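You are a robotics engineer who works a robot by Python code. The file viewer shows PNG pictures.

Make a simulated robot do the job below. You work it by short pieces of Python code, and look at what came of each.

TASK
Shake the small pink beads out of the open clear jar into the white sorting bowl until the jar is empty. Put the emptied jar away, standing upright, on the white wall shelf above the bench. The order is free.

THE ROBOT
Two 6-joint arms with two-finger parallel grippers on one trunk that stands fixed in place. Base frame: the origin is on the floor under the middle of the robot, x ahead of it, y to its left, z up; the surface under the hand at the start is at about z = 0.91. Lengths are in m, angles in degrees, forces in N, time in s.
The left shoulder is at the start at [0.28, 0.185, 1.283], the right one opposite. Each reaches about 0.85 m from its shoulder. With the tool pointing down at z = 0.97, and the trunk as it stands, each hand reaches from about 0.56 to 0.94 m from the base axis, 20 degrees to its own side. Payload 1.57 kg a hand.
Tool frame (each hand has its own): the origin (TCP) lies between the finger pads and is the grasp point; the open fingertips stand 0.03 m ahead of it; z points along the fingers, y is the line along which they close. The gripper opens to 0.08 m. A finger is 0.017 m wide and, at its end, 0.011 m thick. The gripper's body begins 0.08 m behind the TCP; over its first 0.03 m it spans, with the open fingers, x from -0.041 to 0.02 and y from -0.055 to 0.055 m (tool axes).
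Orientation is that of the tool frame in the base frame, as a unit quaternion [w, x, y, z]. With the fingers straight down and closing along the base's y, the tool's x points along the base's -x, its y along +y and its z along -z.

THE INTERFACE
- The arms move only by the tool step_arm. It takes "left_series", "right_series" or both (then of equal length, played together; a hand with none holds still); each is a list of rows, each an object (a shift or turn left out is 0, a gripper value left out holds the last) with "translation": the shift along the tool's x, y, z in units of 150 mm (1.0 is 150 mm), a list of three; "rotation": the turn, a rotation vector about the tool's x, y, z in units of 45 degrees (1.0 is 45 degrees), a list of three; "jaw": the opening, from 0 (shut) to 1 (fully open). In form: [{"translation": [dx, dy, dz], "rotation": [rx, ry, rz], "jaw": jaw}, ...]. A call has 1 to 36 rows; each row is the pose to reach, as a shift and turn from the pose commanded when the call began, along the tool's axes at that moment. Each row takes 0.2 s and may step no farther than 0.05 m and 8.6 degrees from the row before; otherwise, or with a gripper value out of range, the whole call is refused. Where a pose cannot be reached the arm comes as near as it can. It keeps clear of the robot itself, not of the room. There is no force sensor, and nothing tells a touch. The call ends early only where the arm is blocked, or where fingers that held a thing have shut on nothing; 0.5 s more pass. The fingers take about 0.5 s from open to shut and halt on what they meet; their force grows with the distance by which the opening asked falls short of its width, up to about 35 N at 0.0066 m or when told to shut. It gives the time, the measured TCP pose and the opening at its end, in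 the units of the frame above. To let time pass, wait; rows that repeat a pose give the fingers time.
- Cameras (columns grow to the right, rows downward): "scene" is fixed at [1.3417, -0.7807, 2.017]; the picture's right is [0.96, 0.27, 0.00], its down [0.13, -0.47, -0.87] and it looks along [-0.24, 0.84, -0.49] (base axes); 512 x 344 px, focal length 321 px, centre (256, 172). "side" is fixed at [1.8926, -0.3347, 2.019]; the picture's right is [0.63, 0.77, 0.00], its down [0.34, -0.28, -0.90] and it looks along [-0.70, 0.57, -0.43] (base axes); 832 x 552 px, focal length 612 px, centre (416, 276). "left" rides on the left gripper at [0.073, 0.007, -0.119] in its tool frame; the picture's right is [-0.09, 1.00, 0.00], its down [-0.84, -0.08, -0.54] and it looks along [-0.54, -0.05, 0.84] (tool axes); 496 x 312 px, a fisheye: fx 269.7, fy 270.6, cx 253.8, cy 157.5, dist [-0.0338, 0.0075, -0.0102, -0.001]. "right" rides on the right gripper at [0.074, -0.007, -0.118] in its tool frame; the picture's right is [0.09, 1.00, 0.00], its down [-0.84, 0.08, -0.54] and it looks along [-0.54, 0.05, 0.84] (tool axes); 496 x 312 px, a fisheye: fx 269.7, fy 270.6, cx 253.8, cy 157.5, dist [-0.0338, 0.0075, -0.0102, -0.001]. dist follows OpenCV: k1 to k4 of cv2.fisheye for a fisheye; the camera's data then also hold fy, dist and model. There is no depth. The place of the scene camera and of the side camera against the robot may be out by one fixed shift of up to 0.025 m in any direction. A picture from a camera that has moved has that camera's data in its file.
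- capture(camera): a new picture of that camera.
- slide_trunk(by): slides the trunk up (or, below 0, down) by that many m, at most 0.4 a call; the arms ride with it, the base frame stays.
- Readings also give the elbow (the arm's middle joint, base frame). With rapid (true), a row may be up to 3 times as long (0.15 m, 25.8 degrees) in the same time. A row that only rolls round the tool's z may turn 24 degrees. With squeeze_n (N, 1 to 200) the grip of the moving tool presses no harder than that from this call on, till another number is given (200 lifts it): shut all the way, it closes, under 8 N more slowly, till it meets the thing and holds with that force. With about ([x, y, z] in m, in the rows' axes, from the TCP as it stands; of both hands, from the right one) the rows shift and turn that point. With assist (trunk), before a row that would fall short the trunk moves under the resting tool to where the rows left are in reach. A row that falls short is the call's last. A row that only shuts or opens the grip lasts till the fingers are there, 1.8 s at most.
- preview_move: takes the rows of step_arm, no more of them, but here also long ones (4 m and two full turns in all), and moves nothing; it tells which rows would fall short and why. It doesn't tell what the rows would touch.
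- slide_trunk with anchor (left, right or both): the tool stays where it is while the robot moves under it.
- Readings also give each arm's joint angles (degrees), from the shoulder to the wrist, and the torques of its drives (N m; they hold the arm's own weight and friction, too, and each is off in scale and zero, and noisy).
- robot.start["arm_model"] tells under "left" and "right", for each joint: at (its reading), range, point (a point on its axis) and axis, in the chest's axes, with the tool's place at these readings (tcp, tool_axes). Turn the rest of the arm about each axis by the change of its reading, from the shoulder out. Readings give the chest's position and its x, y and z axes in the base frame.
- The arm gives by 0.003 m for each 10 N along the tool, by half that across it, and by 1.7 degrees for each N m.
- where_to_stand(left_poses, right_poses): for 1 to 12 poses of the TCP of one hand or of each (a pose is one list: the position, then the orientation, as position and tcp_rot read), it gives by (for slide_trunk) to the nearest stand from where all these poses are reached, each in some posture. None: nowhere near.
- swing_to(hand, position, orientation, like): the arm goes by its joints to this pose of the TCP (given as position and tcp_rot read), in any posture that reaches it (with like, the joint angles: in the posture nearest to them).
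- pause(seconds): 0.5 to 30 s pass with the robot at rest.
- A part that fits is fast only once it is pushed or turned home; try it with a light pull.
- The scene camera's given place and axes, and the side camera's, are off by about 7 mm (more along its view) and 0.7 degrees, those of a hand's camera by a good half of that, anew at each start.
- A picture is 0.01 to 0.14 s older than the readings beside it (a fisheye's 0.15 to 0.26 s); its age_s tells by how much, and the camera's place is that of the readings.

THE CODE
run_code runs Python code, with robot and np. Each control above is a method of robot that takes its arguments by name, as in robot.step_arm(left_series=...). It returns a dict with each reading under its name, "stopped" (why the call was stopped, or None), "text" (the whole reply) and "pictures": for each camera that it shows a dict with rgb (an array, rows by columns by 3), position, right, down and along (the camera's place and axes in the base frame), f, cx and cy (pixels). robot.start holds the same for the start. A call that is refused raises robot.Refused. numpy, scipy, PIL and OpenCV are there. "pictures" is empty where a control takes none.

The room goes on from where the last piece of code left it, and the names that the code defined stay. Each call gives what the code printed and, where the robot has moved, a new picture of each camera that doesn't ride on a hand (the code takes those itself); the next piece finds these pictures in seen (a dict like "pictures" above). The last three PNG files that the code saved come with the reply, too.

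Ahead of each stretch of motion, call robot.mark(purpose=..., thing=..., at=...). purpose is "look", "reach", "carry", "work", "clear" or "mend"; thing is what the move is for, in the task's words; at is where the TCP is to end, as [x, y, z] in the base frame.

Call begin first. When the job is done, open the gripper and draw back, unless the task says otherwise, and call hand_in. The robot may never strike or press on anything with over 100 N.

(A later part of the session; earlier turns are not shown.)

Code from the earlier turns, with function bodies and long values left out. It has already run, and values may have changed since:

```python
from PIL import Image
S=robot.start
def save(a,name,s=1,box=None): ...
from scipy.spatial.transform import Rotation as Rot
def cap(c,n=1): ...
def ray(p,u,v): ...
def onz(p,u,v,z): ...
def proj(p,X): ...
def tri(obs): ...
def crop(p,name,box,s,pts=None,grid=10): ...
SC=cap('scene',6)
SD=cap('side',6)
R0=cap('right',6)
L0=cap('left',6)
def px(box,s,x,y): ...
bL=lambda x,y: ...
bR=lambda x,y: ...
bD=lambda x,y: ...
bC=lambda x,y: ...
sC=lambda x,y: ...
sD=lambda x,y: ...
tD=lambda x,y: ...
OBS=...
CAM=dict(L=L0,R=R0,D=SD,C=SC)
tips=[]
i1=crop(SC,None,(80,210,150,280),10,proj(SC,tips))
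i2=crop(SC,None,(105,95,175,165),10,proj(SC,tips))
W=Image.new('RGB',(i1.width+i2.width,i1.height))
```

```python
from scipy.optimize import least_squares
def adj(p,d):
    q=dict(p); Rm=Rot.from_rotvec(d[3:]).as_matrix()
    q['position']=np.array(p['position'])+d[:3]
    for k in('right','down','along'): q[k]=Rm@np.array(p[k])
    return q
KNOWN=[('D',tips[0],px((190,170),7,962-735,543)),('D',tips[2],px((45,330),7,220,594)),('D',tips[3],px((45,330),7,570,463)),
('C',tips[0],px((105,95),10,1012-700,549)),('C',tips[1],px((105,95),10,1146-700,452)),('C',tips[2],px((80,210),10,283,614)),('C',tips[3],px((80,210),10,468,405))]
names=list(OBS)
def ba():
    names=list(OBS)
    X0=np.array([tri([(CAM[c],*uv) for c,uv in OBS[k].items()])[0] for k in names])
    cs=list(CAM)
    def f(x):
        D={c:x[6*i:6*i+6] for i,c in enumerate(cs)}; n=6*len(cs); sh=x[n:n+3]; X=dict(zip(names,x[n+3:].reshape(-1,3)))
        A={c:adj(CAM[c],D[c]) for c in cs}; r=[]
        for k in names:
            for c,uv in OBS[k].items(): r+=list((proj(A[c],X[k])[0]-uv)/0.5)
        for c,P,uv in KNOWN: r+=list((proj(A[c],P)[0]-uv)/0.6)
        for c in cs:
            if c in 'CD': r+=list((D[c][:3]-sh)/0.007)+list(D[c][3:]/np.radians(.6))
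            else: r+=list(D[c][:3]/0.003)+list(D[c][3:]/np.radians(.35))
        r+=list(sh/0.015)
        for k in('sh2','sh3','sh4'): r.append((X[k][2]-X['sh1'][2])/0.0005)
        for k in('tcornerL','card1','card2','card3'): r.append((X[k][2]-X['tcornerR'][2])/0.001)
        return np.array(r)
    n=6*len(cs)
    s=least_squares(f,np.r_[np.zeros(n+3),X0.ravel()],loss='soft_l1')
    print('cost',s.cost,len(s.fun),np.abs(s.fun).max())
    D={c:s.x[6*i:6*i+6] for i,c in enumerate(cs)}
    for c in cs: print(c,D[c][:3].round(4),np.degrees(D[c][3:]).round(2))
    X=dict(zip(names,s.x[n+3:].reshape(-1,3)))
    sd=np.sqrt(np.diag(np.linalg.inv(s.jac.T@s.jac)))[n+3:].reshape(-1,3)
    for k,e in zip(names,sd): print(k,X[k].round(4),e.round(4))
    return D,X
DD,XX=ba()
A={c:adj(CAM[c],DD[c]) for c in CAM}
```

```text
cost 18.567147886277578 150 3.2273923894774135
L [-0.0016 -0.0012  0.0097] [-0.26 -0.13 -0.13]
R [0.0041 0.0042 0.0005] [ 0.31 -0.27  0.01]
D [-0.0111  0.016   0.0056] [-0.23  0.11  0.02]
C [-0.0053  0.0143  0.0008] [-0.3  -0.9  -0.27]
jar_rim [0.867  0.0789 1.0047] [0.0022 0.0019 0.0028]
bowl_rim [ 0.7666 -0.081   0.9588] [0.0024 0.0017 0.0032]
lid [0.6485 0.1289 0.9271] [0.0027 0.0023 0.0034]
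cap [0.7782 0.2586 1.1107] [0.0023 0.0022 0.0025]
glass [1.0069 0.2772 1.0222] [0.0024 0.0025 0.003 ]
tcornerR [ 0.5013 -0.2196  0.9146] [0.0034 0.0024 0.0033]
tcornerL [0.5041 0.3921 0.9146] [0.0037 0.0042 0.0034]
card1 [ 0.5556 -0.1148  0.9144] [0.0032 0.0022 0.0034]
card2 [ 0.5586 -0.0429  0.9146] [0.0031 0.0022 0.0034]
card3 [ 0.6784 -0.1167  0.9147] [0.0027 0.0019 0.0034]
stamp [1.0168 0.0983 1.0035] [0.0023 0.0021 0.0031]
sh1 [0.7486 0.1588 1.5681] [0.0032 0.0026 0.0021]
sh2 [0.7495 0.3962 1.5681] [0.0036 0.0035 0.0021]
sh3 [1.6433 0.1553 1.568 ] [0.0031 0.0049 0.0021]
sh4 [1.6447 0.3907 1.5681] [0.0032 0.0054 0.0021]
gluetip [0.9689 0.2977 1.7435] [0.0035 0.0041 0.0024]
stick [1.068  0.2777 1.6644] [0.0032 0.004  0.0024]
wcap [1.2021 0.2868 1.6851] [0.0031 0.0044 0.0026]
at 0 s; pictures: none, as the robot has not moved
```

```python
def circ(c,r,z,n=40):
    t=np.linspace(0,2*np.pi,n,endpoint=False); return np.stack([c[0]+r*np.cos(t),c[1]+r*np.sin(t),np.full(n,z)],1)
J=XX['jar_rim'];B=XX['bowl_rim']
def row(ims,name):
    W=Image.new('RGB',(sum(i.width for i in ims),max(i.height for i in ims)));x=0
    for i in ims: W.paste(i,(x,0));x+=i.width
    W.save(name)
for x,y in [(212,325),(505,262),(385,184),(320,397)]:
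    print('rim',np.linalg.norm(onz(A['D'],*px((240,460),12,x,y),J[2])-J))
for x,y in [(285,535),(528,482),(450,419),(365,597)]:
    print('bowl',np.linalg.norm(onz(A['D'],*bD(x,y),B[2])-B))
for x,y in [(232,271),(553,271),(392,114),(392,428)]:
    print('bowl',np.linalg.norm(onz(A['R'],*bR(x,y),B[2])-B))
for x,y in [(315,253),(437,253),(376,194),(376,311)]:
    print('bowlbottom',onz(A['R'],*bR(x,y),0.92)-B)
pts=np.r_[circ(J,.0275,J[2]),circ(J,.033,.9146),circ(J,.033,.985)]
row([crop(SD,None,(240,460,310,535),10,proj(A['D'],pts)),crop(R0,None,(335,80,410,155),10,proj(A['R'],pts))],'a.png')
row([crop(SC,None,(180,255,220,300),16,proj(A['C'],pts)),crop(L0,None,(200,95,245,140),16,proj(A['L'],pts))],'b.png')
```

```text
rim 0.026988040883130407
rim 0.026972191657870577
rim 0.02718891142146045
rim 0.026795562089361777
bowl 0.0641989338324238
bowl 0.0655859254139182
bowl 0.06893942072383916
bowl 0.06074314376858825
bowl 0.06439582522490245
bowl 0.06763581920347472
bowl 0.06481371711178381
bowl 0.06764959501223572
bowlbottom [ 0.00397946 -0.02613089 -0.03875103]
bowlbottom [-0.00371671  0.02675805 -0.03875103]
bowlbottom [-0.02572079 -0.00371392 -0.03875103]
bowlbottom [ 0.02638802  0.00406147 -0.03875103]
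at 0 s; pictures: a.png, b.png
```

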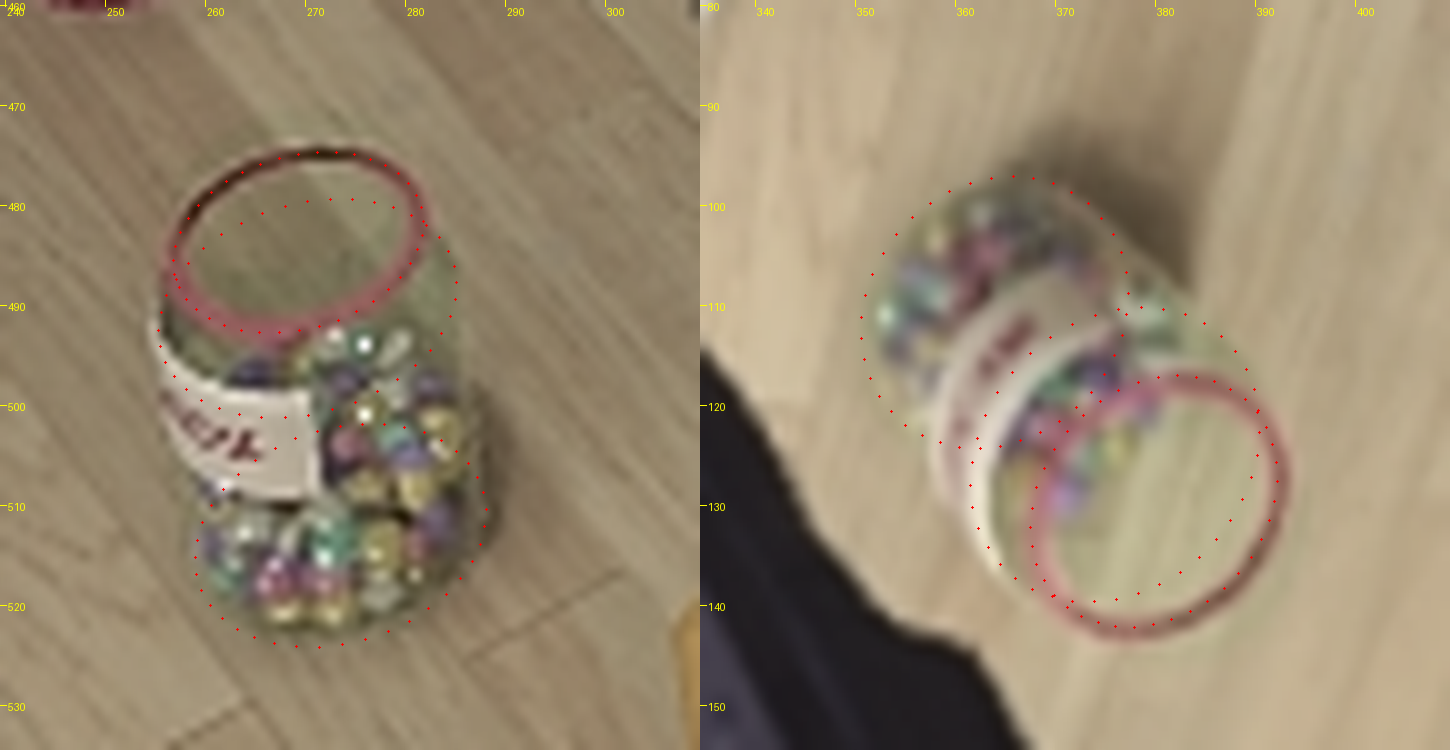

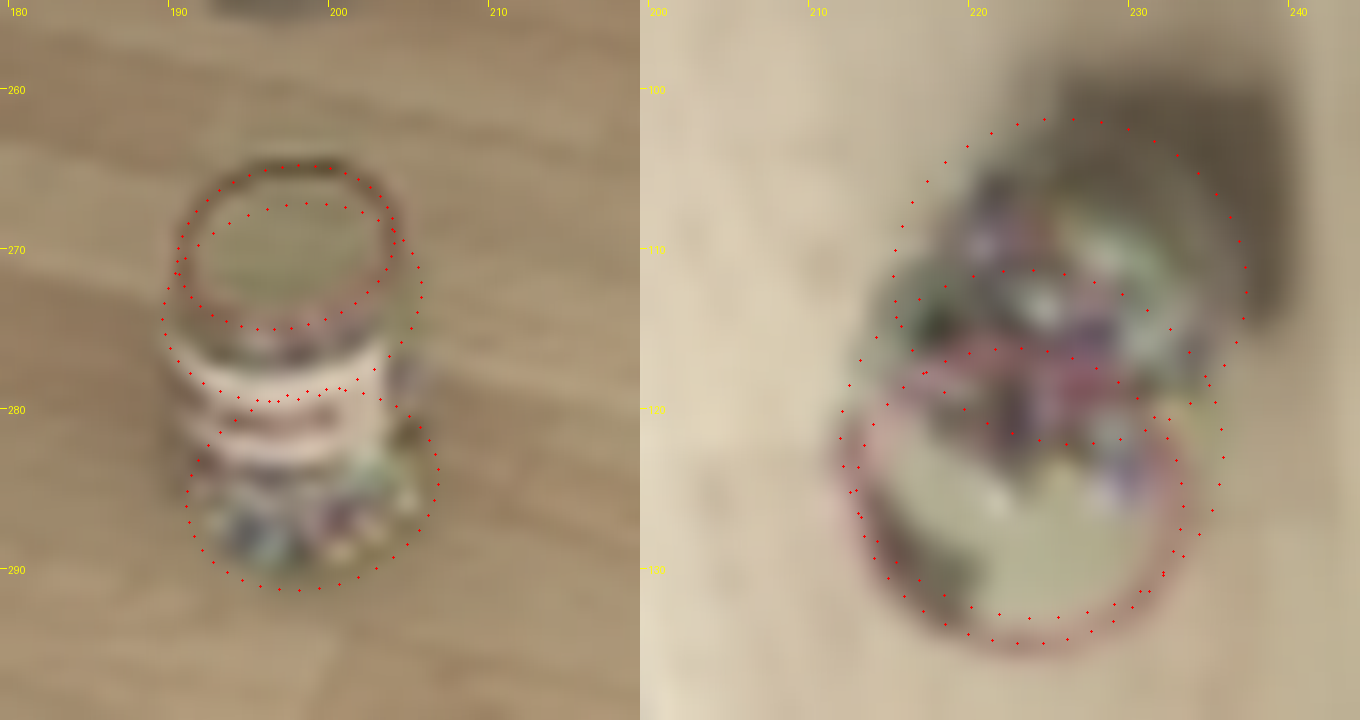

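```python
def gam(p,g=0.6):
    q=dict(p);q['rgb']=(255*(p['rgb']/255.)**g).astype(np.uint8);return q
pl=np.array(S['left_position']);pr=np.array(S['right_position'])
def toolpts(P):
    return [P+np.array([-x,0,-z]) for x in(0,0.05,0.073,0.1) for z in(-0.08,-0.119,-0.16,-0.225)]
crop(gam(SC),'a.png',(55,55,175,165),9,proj(A['C'],toolpts(pl)))
crop(gam(L0),'b.png',(0,130,110,290),6,proj(A['L'],toolpts(pr)))
crop(gam(SD),'c.png',(0,100,280,420),3.5)
```

```text
at 0 s; pictures: a.png, b.png, c.png
```

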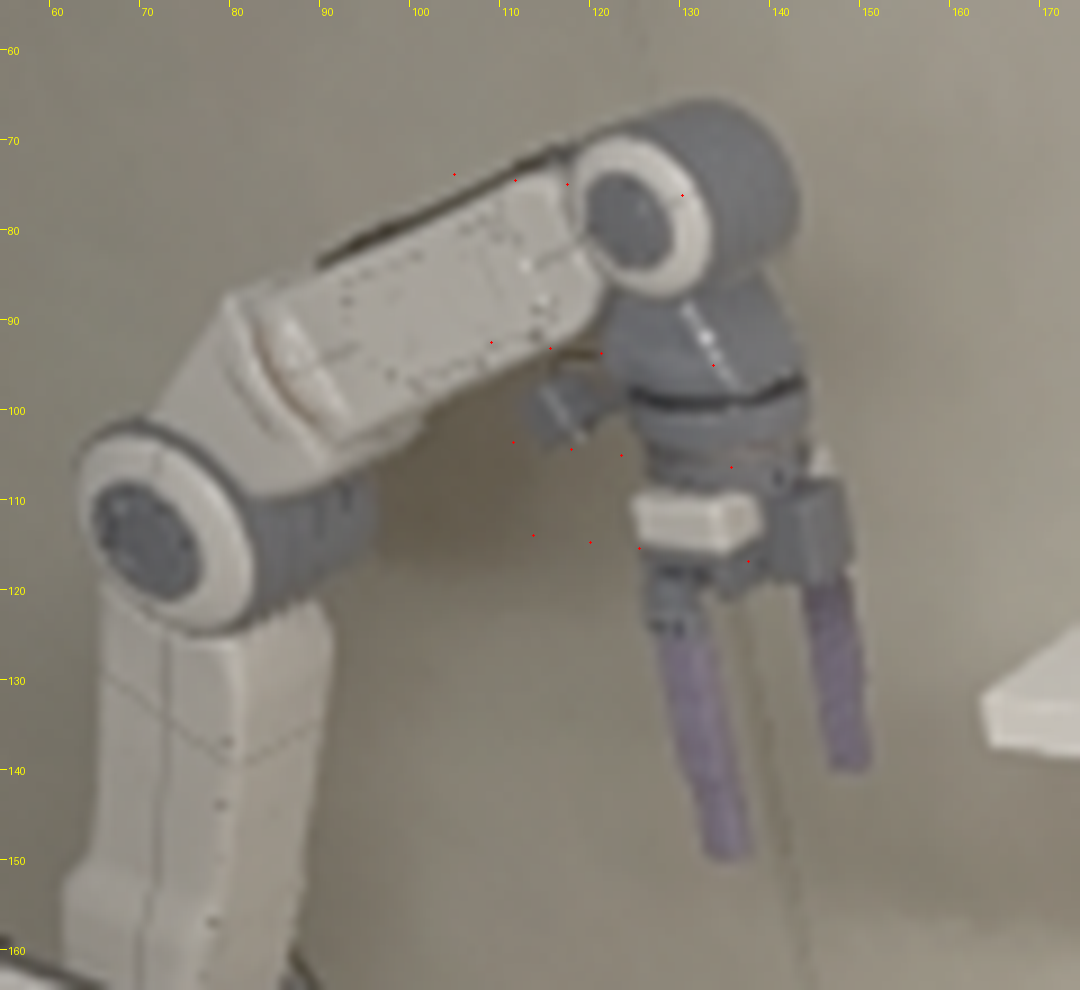

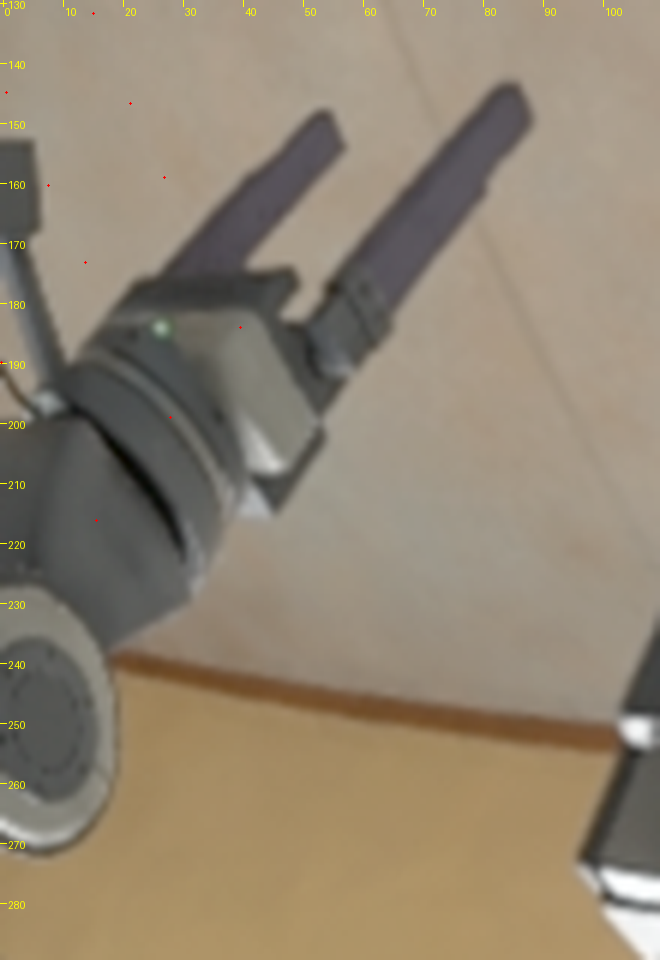

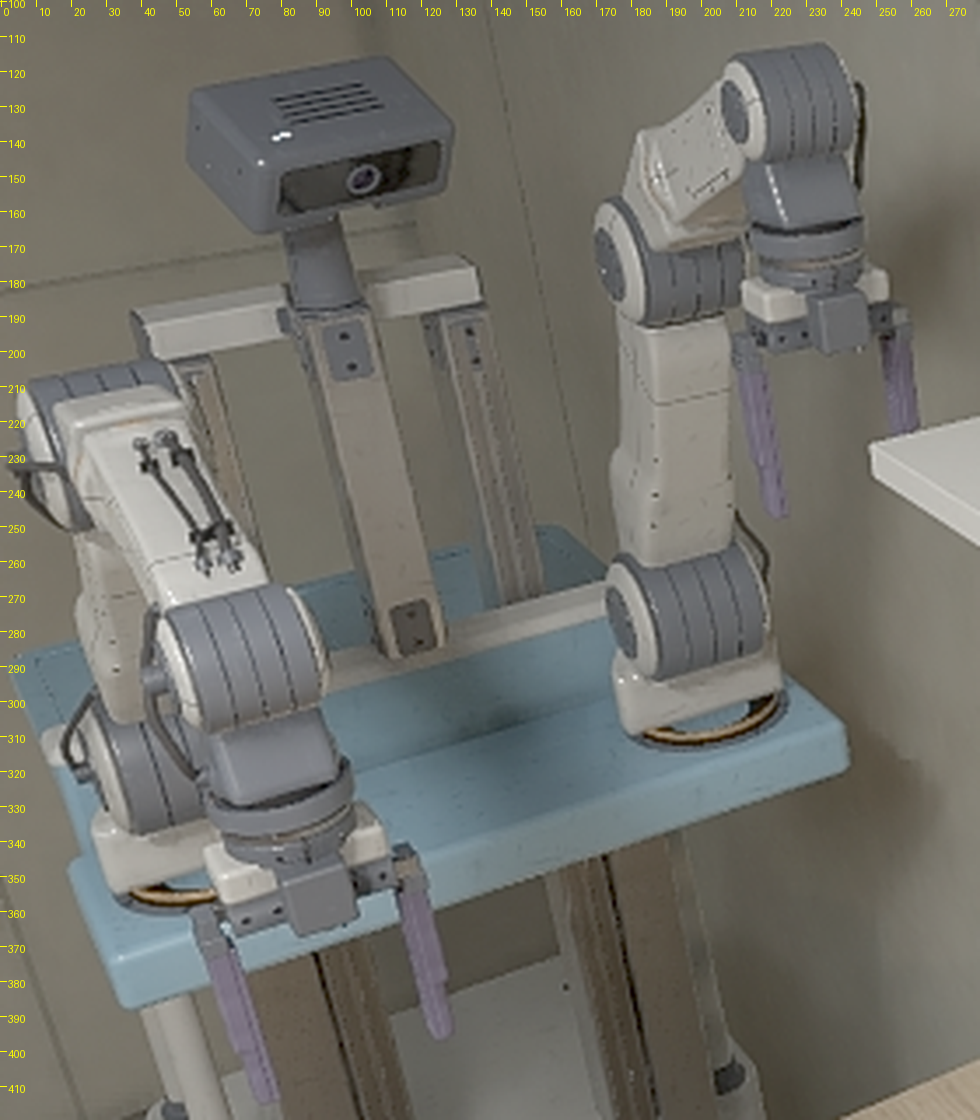

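```python
from scipy.spatial.transform import Slerp
from scipy.interpolate import PchipInterpolator, CubicSpline
M=S['arm_model']['left']
def q2R(q): return Rot.from_quat([q[1],q[2],q[3],q[0]]).as_matrix()
def R2q(Rm): x,y,z,w=Rot.from_matrix(Rm).as_quat(); return [w,x,y,z]
def ori(yaw,pitch,roll=0):
    R0_=np.diag([-1.,1,-1])
    return Rot.from_euler('z',yaw,degrees=True).as_matrix()@Rot.from_euler('y',-(90-pitch),degrees=True).as_matrix()@R0_@Rot.from_euler('z',roll,degrees=True).as_matrix()
chest=np.array(S['chest position'])
def fk(q):
    Rm=np.eye(3);t=np.zeros(3);pts=[]
    for i in range(7):
        a=np.array(M['axis'][i]);p=np.array(M['point'][i]); pts.append(Rm@p+t+chest)
        Ri=Rot.from_rotvec(a*np.radians(q[i]-M['at'][i])).as_matrix()
        t=t+Rm@(p-Ri@p);Rm=Rm@Ri
    return Rm@np.array(M['tcp'])+t+chest,Rm@np.array(M['tool_axes']).T,pts
def ik(P,Rm,q0):
    def f(q):
        p,r,_=fk(q); return np.r_[p-P,0.2*Rot.from_matrix(r@Rm.T).as_rotvec(),1e-6*(q-q0)]
    s=least_squares(f,q0); return s.x,np.linalg.norm(s.fun[:6])
CMD=[np.array(S['left_position'],float),q2R(S['left_tcp_rot'])]
def rows_of(poses,jaws=None):
    P0,R0_=CMD; rows=[]
    for i,(P,Rm) in enumerate(poses):
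        r={'translation':(R0_.T@(P-P0)/0.15).tolist(),'rotation':(np.degrees(Rot.from_matrix(R0_.T@Rm).as_rotvec())/45).tolist()}
        if jaws is not None and jaws[i] is not None: r['jaw']=float(jaws[i])
        rows.append(r)
    return rows
def steps(poses,start=None):
    pp=[tuple(start or CMD)]+list(poses)
    return max(np.linalg.norm(a[0]-b[0]) for a,b in zip(pp,pp[1:])),max(np.degrees(Rot.from_matrix(a[1].T@b[1]).magnitude()) for a,b in zip(pp,pp[1:]))
def go(poses,jaws=None,**kw):
    global LAST
    r=robot.step_arm(left_series=rows_of(poses,jaws),**kw); LAST=r
    CMD[0],CMD[1]=np.array(poses[-1][0]),np.array(poses[-1][1])
    print(r['stopped'],'t',r['time_s'],'pos',r['left_position'],'err',(np.array(r['left_position'])-CMD[0]).round(4),np.degrees(Rot.from_matrix(q2R(r['left_tcp_rot'])@CMD[1].T).as_rotvec()).round(2),'w',r['left_width'],'\n',r['left_joint angles'],r['left_joint torques'],r['chest position'])
    if r['stopped']: print(r['text'])
    return r
def ease(n): t=np.arange(1,n+1)/n; return t*t*(3-2*t)
def bez(ps,t):
    ps=[np.array(p,float) for p in ps]
    while len(ps)>1: ps=[a*(1-t)+b*t for a,b in zip(ps,ps[1:])]
    return ps[0]
ZT=0.913; YAW=-10.; PH=30.
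G=np.array([J[0],J[1],ZT+0.041]); RG=ori(YAW,PH)
print(RG.round(2))
PRE=G-RG[:,2]*0.085
reach=[(bez([CMD[0],[0.65,0.15,1.3],PRE-RG[:,2]*0.09+[0,0,.03],PRE],t),ori(YAW*t,90+(PH-90)*t)) for t in ease(24)]
print(steps(reach))
q=np.array(S['left_joint angles'],float)
for P,Rm in reach[::3]+[reach[-1],(G,RG)]:
    q,e=ik(P,Rm,q); pts=fk(q)[2]; print(P.round(3),q.round(0),round(e,4),pts[3].round(2),pts[5].round(2))
qG=q.copy()
print(robot.preview_move(left_series=rows_of(reach+[(G,RG)]))['text'])
for P,Rm in [([.78,-.02,1.02],ori(-20,20,90)),([.78,-.04,1.02],ori(-20,8,125)),([.78,-.05,1.025],ori(-20,2,155))]:
    q,e=ik(np.array(P),Rm,q); print(q.round(0),round(e,4),(Rm@RG.T@[0,0,1]).round(2),fk(q)[2][5].round(3))
print(ik(np.array([.835,.245,1.61]),ori(6,PH),qG))
```

```text
[[-0.49  0.17  0.85]
 [ 0.09  0.98 -0.15]
 [-0.87  0.   -0.5 ]]
(np.float64(0.03875543910335399), np.float64(3.79290807470954))
[0.635 0.184 1.518] [  0.  11.   0.  56.   0. 112.  -0.] 0.0 [0.38 0.18 1.6 ] [0.63 0.18 1.74]
[0.639 0.177 1.472] [-1.  5. -0. 75. -0. 96.  0.] 0.0 [0.34 0.18 1.61] [0.62 0.18 1.7 ]
[0.651 0.163 1.386] [-3. -1.  0. 99. -0. 69.  1.] 0.0 [0.31 0.18 1.61] [0.6  0.16 1.61]
[0.672 0.144 1.277] [ -6.   1.   0. 121.  -2.  35.   4.] 0.0 [0.32 0.18 1.61] [0.59 0.15 1.48]
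[0.703 0.124 1.17 ] [ -9.  16.   0. 134.  31.  -4. -28.] 0.0 [0.4  0.16 1.59] [0.58 0.14 1.36]
[0.737 0.108 1.083] [-10.  37.  -0. 134.   4. -35.  -1.] 0.0 [0.5  0.14 1.53] [0.58 0.13 1.24]
[0.769 0.097 1.027] [-11.  53.   0. 128.   2. -54.   0.] 0.0 [0.56 0.13 1.45] [0.59 0.13 1.16]
[0.79  0.093 1.001] [-10.  61.  -0. 122.   1. -62.   0.] 0.0 [0.58 0.13 1.41] [0.6  0.13 1.12]
[0.795 0.092 0.996] [-10.  63.  -0. 120.   0. -63.   0.] 0.0 [0.58 0.13 1.4 ] [0.6  0.13 1.11]
[0.867 0.079 0.954] [-10.  72.   0.  99.   0. -52.  -0.] 0.0 [0.6  0.13 1.35] [0.68 0.11 1.07]
left hand would fall short: row 13, 14, 15, 16, 17, 18, 19, 20, 21, 22, 23, 24, 25 (row 13: the arm can't take that pose from this posture; short by 0.017 m and 2.0 degrees; another posture of the arm reaches the last pose; with assist the robot looks for a place from which the rows are in reach)
[-24.  65.   0. 119.   3. -74. -90.] 0.0 [-0.74 -0.65  0.17] [0.581 0.052 1.097]
[ -27.   73.    0.  114.    7.  -89. -124.] 0.0 [-0.77 -0.47 -0.42] [0.571 0.036 1.051]
[ -29.   76.    0.  110.    9.  -95. -154.] 0.0 [-0.62 -0.16 -0.77] [0.569 0.027 1.033]
(array([ 6.42923217e+00,  1.09905379e+01,  1.23068227e-13,  6.11340965e+01,
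        5.10574852e-01,  4.78800161e+01, -5.53811750e-01]), np.float64(6.672820440379953e-07))
at 0 s; pictures: scene, side
```

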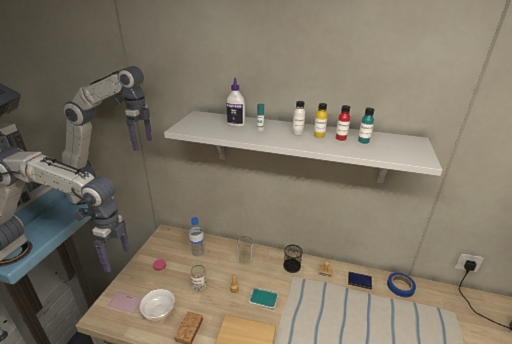

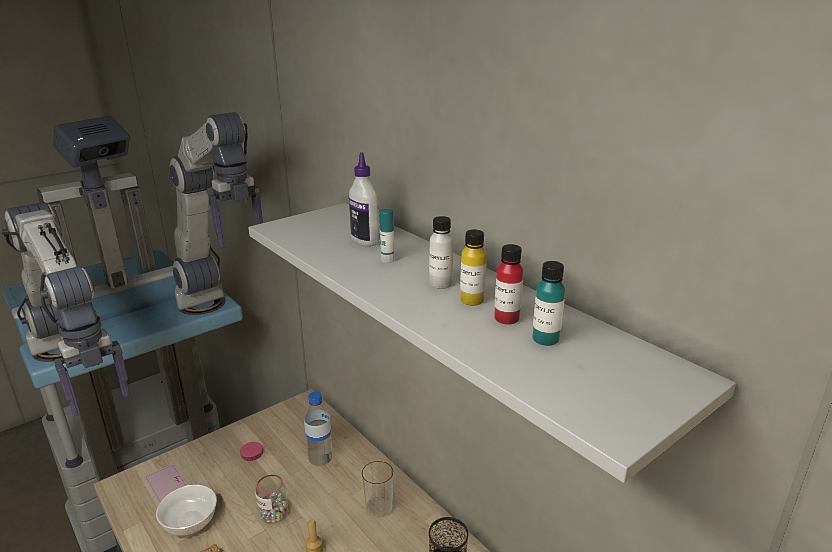

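```python
chest=np.array([0.28,0,1.2833])
def az(P): return np.degrees(np.arctan2(P[1]-0.185,P[0]-0.28))
YAW=az(G);RG=ori(YAW,PH);PRE=G-RG[:,2]*0.085
def mk(ps,p0,p1,n):
    out=[]
    for t in ease(n):
        P=bez(ps,t); out.append((P,ori(az(P),p0+(p1-p0)*t)))
    return out
reach=mk([CMD[0],[0.65,0.15,1.3],PRE-RG[:,2]*0.07+[0,0,.04],PRE],90,PH,22)
print(steps(reach))
q=np.array(S['left_joint angles'],float)
for P,Rm in reach:
    q,e=ik(P,Rm,q); print(P.round(3),q.round(1),round(e,4))
print(robot.preview_move(left_series=rows_of(reach+[(G,RG)]))['text'])
```

```text
(np.float64(0.04260465327506921), np.float64(4.1555818432286))
[0.635 0.184 1.518] [-1.00e-01  1.11e+01 -0.00e+00  5.65e+01  0.00e+00  1.12e+02 -0.00e+00] 0.0
[0.636 0.183 1.506] [ -0.4   9.2   0.   61.7   0.  107.7  -0. ] 0.0
[0.638 0.18  1.488] [ -0.9   6.6   0.   69.    0.  101.4  -0. ] 0.0
[0.641 0.176 1.464] [-1.5  3.9  0.  77.5  0.  93.4 -0. ] 0.0
[0.644 0.171 1.434] [-2.2  1.5  0.  86.4  0.  84.2 -0. ] 0.0
[0.65  0.165 1.401] [-3.1 -0.2  0.  95.3  0.  73.9 -0. ] 0.0
[0.657 0.158 1.364] [ -4.   -1.    0.  104.    0.   62.6  -0. ] 0.0
[0.665 0.151 1.324] [ -5.   -0.5   0.  112.    0.   50.4  -0. ] 0.0
[0.675 0.144 1.284] [ -5.9   1.6   0.  119.2   0.   37.4  -0. ] 0.0
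[0.686 0.137 1.244] [ -6.8   5.3   0.  125.1   0.   23.7  -0. ] 0.0
[0.698 0.129 1.204] [ -7.6  10.6   0.  129.5   0.    9.9  -0. ] 0.0
[0.711 0.122 1.167] [-8.300e+00  1.730e+01  0.000e+00  1.324e+02 -1.000e-01 -3.700e+00
  1.000e-01] 0.0
[0.724 0.116 1.132] [ -8.8  24.7   0.  133.6  -0.  -16.4   0. ] 0.0
[0.737 0.11  1.101] [ -9.3  32.3   0.  133.3  -0.  -27.6   0. ] 0.0
[0.749 0.105 1.075] [ -9.6  39.4   0.  132.   -0.  -37.1   0. ] 0.0
[0.76  0.101 1.052] [ -9.9  45.7   0.  130.   -0.  -44.7   0. ] 0.0
[0.77  0.098 1.034] [-10.1  51.1   0.  127.6  -0.  -50.8   0. ] 0.0
[0.778 0.096 1.02 ] [-10.2  55.3   0.  125.3  -0.  -55.4  -0. ] 0.0
[0.785 0.094 1.009] [-10.2  58.6   0.  123.3  -0.  -58.8  -0. ] 0.0
[0.79  0.093 1.002] [-10.2  61.    0.  121.7  -0.  -61.2  -0. ] 0.0
[0.794 0.092 0.998] [-10.2  62.4   0.  120.6  -0.  -62.6  -0. ] 0.0
[0.795 0.092 0.996] [-10.2  62.8   0.  120.3  -0.  -63.1  -0. ] 0.0
every row is in reach
at 0 s; pictures: scene, side
```

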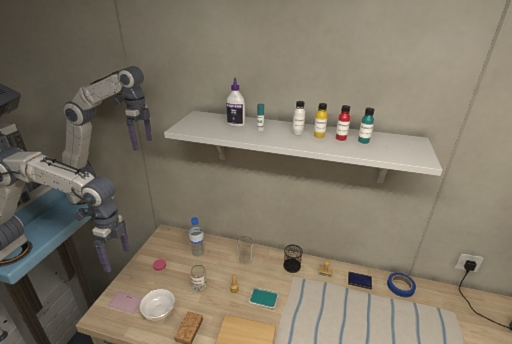

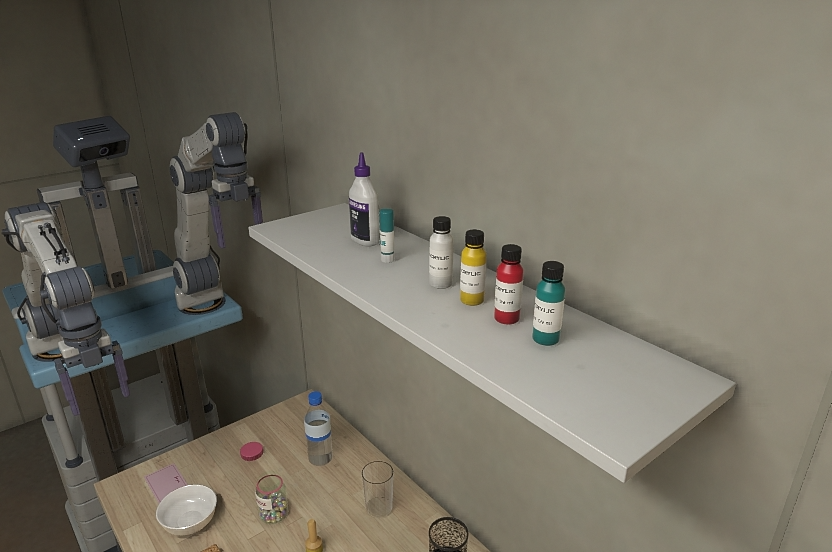

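```python
robot.mark(purpose='reach',thing='open clear jar',at=G.tolist())
r=go(reach)
L1=cap('left',3);R1=cap('right',3);D1=cap('side',3);C1=cap('scene',3)
pts=np.r_[circ(J,.0275,J[2]),circ(J,.0325,ZT)]
crop(L1,'a.png',(0,0,496,312),3,proj(L1,pts),grid=20)
def tp(r,loc): return np.array(r['left_position'])+np.array(loc)@q2R(r['left_tcp_rot']).T
T1=tp(r,[[0,-.0455,.03],[0,.0455,.03]])
print(R1['position'],R0['position'])
crop(R1,'b.png',(260,0,496,170),6,proj(adj(R1,DD['R']),np.r_[pts,T1]))
crop(D1,'c.png',(150,380,350,552),6,proj(A['D'],np.r_[pts,T1]))
```

```text
None t 4.8 pos [0.7946, 0.0919, 0.9977] err [-0.     -0.0001  0.0012] [-0.03  0.28  0.02] w 0.0803 
 [-10.3, 62.4, 0.0, 120.5, 0.0, -62.7, 0.1] [0.11, -14.39, 0.22, -1.88, 0.04, -0.99, 0.05] [0.2797, -0.0011, 1.2833]
[ 0.6704 -0.1915  1.4317] [ 0.6702 -0.1914  1.4319]
at 5 s; pictures: scene, side, a.png, b.png, c.png
```

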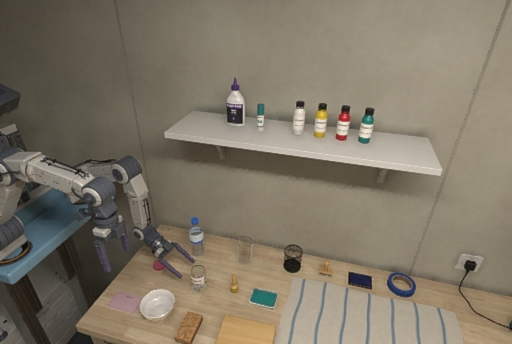

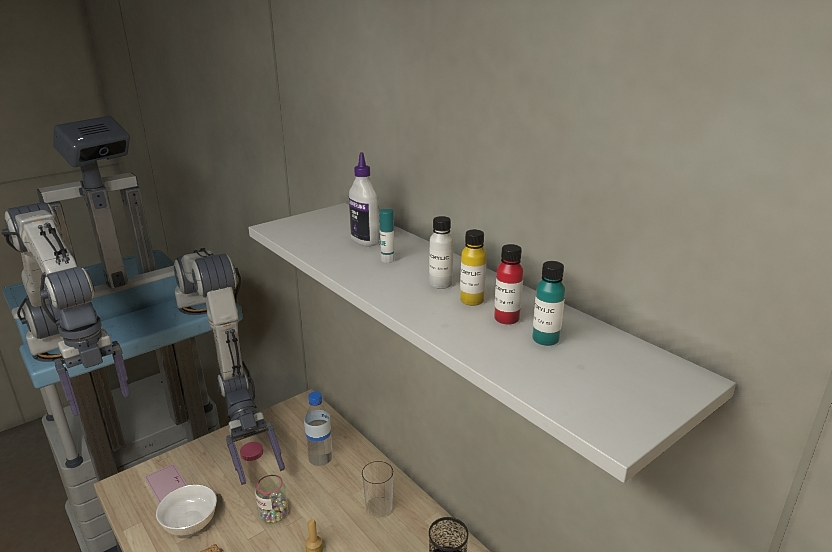

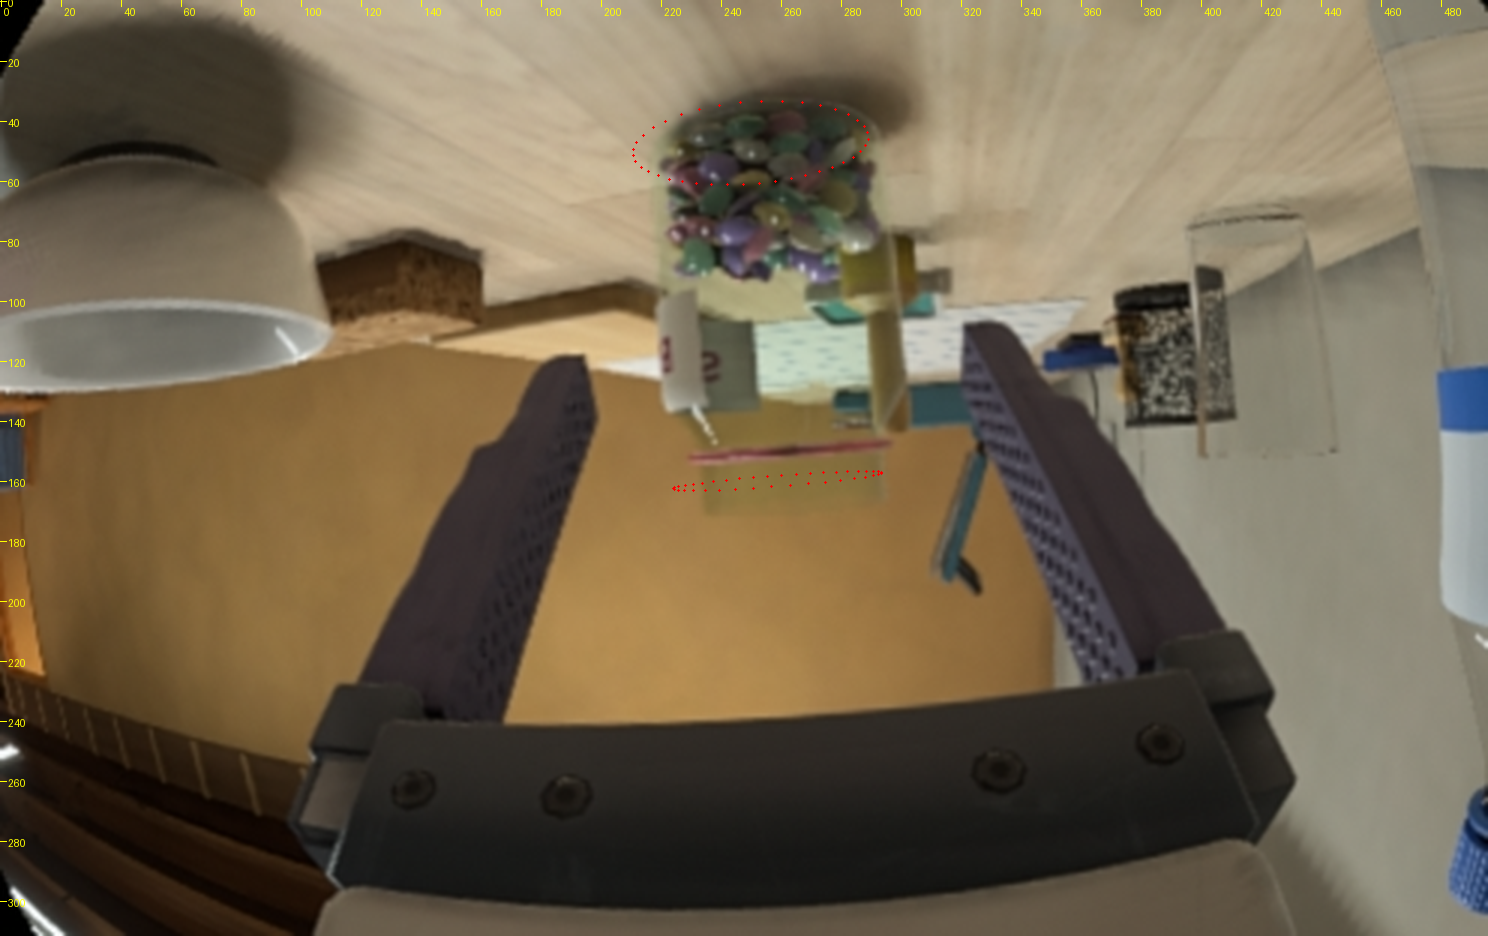

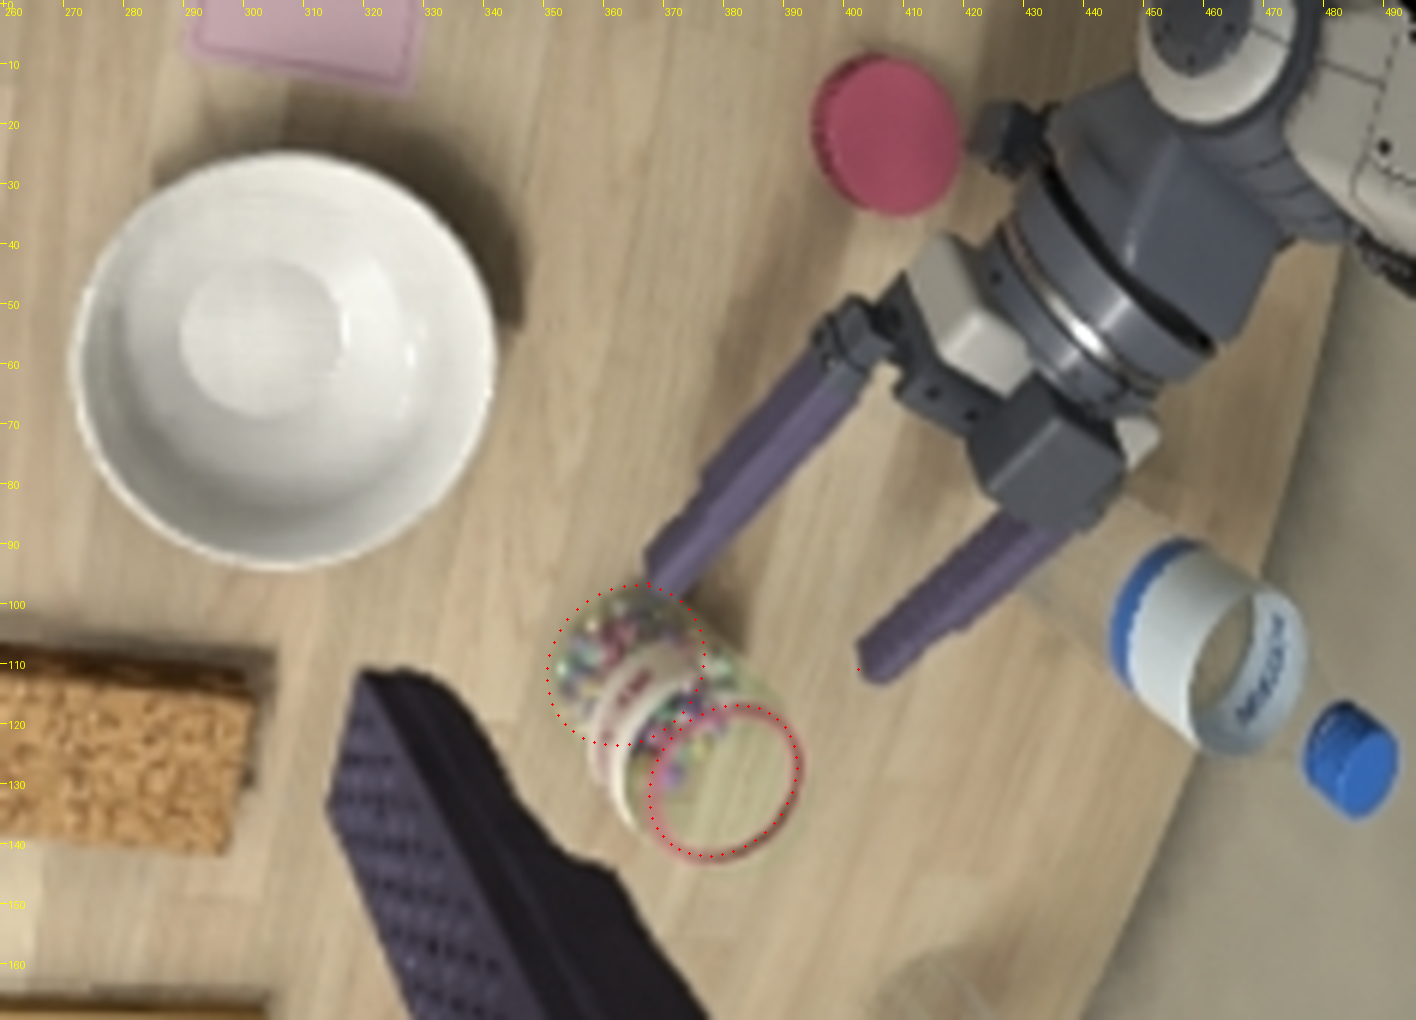

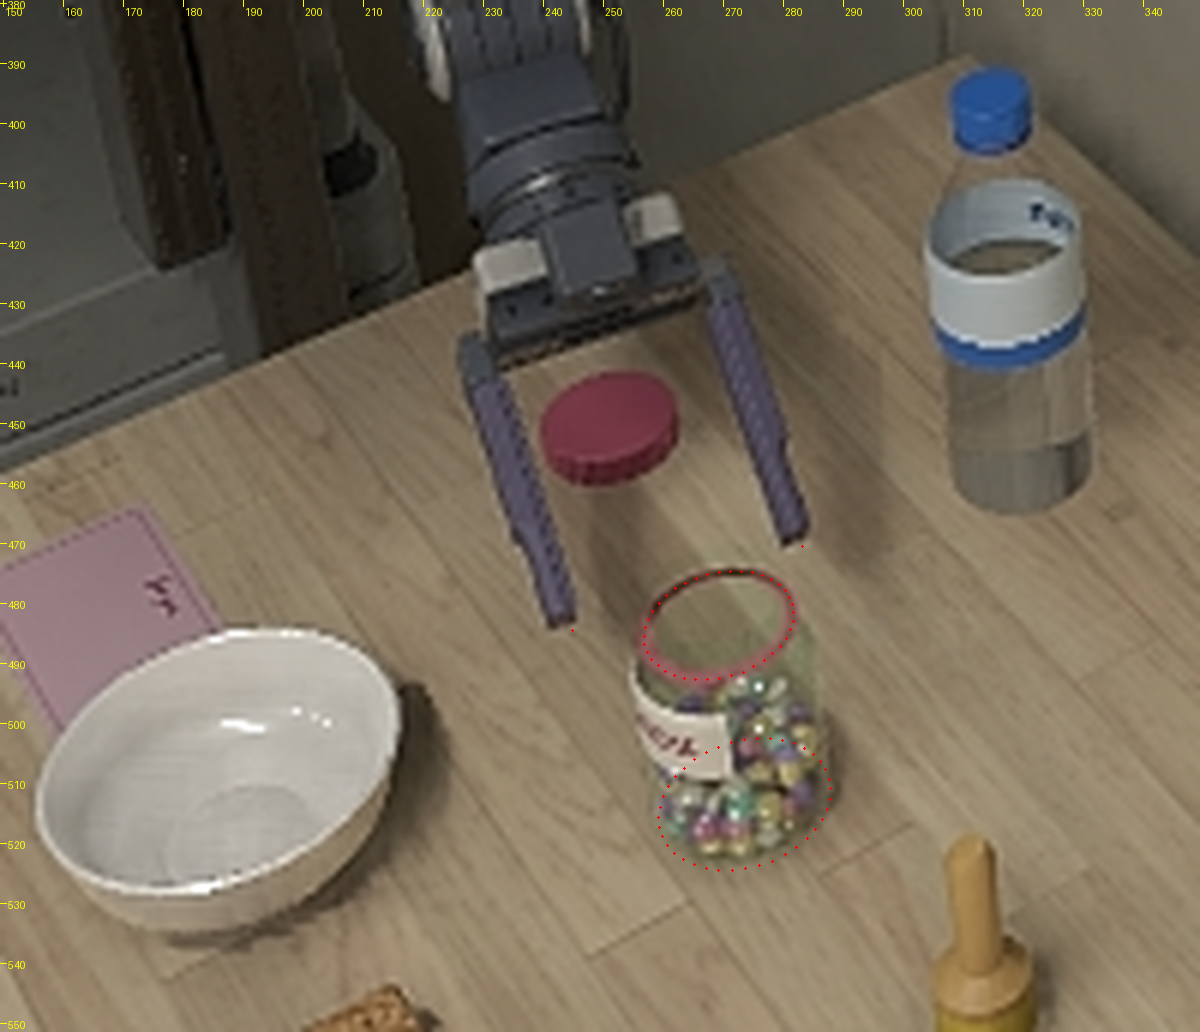

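```python
L1=cap('left',8)
crop(L1,'a.png',(180,20,340,185),7)
print(proj(L1,tp(r,[[0.0085,-.04,.03],[-0.0085,-.04,.03],[0.0085,.04,.03],[-0.0085,.04,.03]])))
crop(L1,'b.png',(0,30,170,140),7,proj(L1,circ(B,.066,B[2],80)))
crop(C1,'c.png',(130,225,230,325),10,proj(A['C'],T1))
```

```text
[[188.13831951 121.55079267]
 [193.43018126 145.15858873]
 [317.91033622 110.67601183]
 [317.38792773 135.25409367]]
at 5 s; pictures: a.png, b.png, c.png
```

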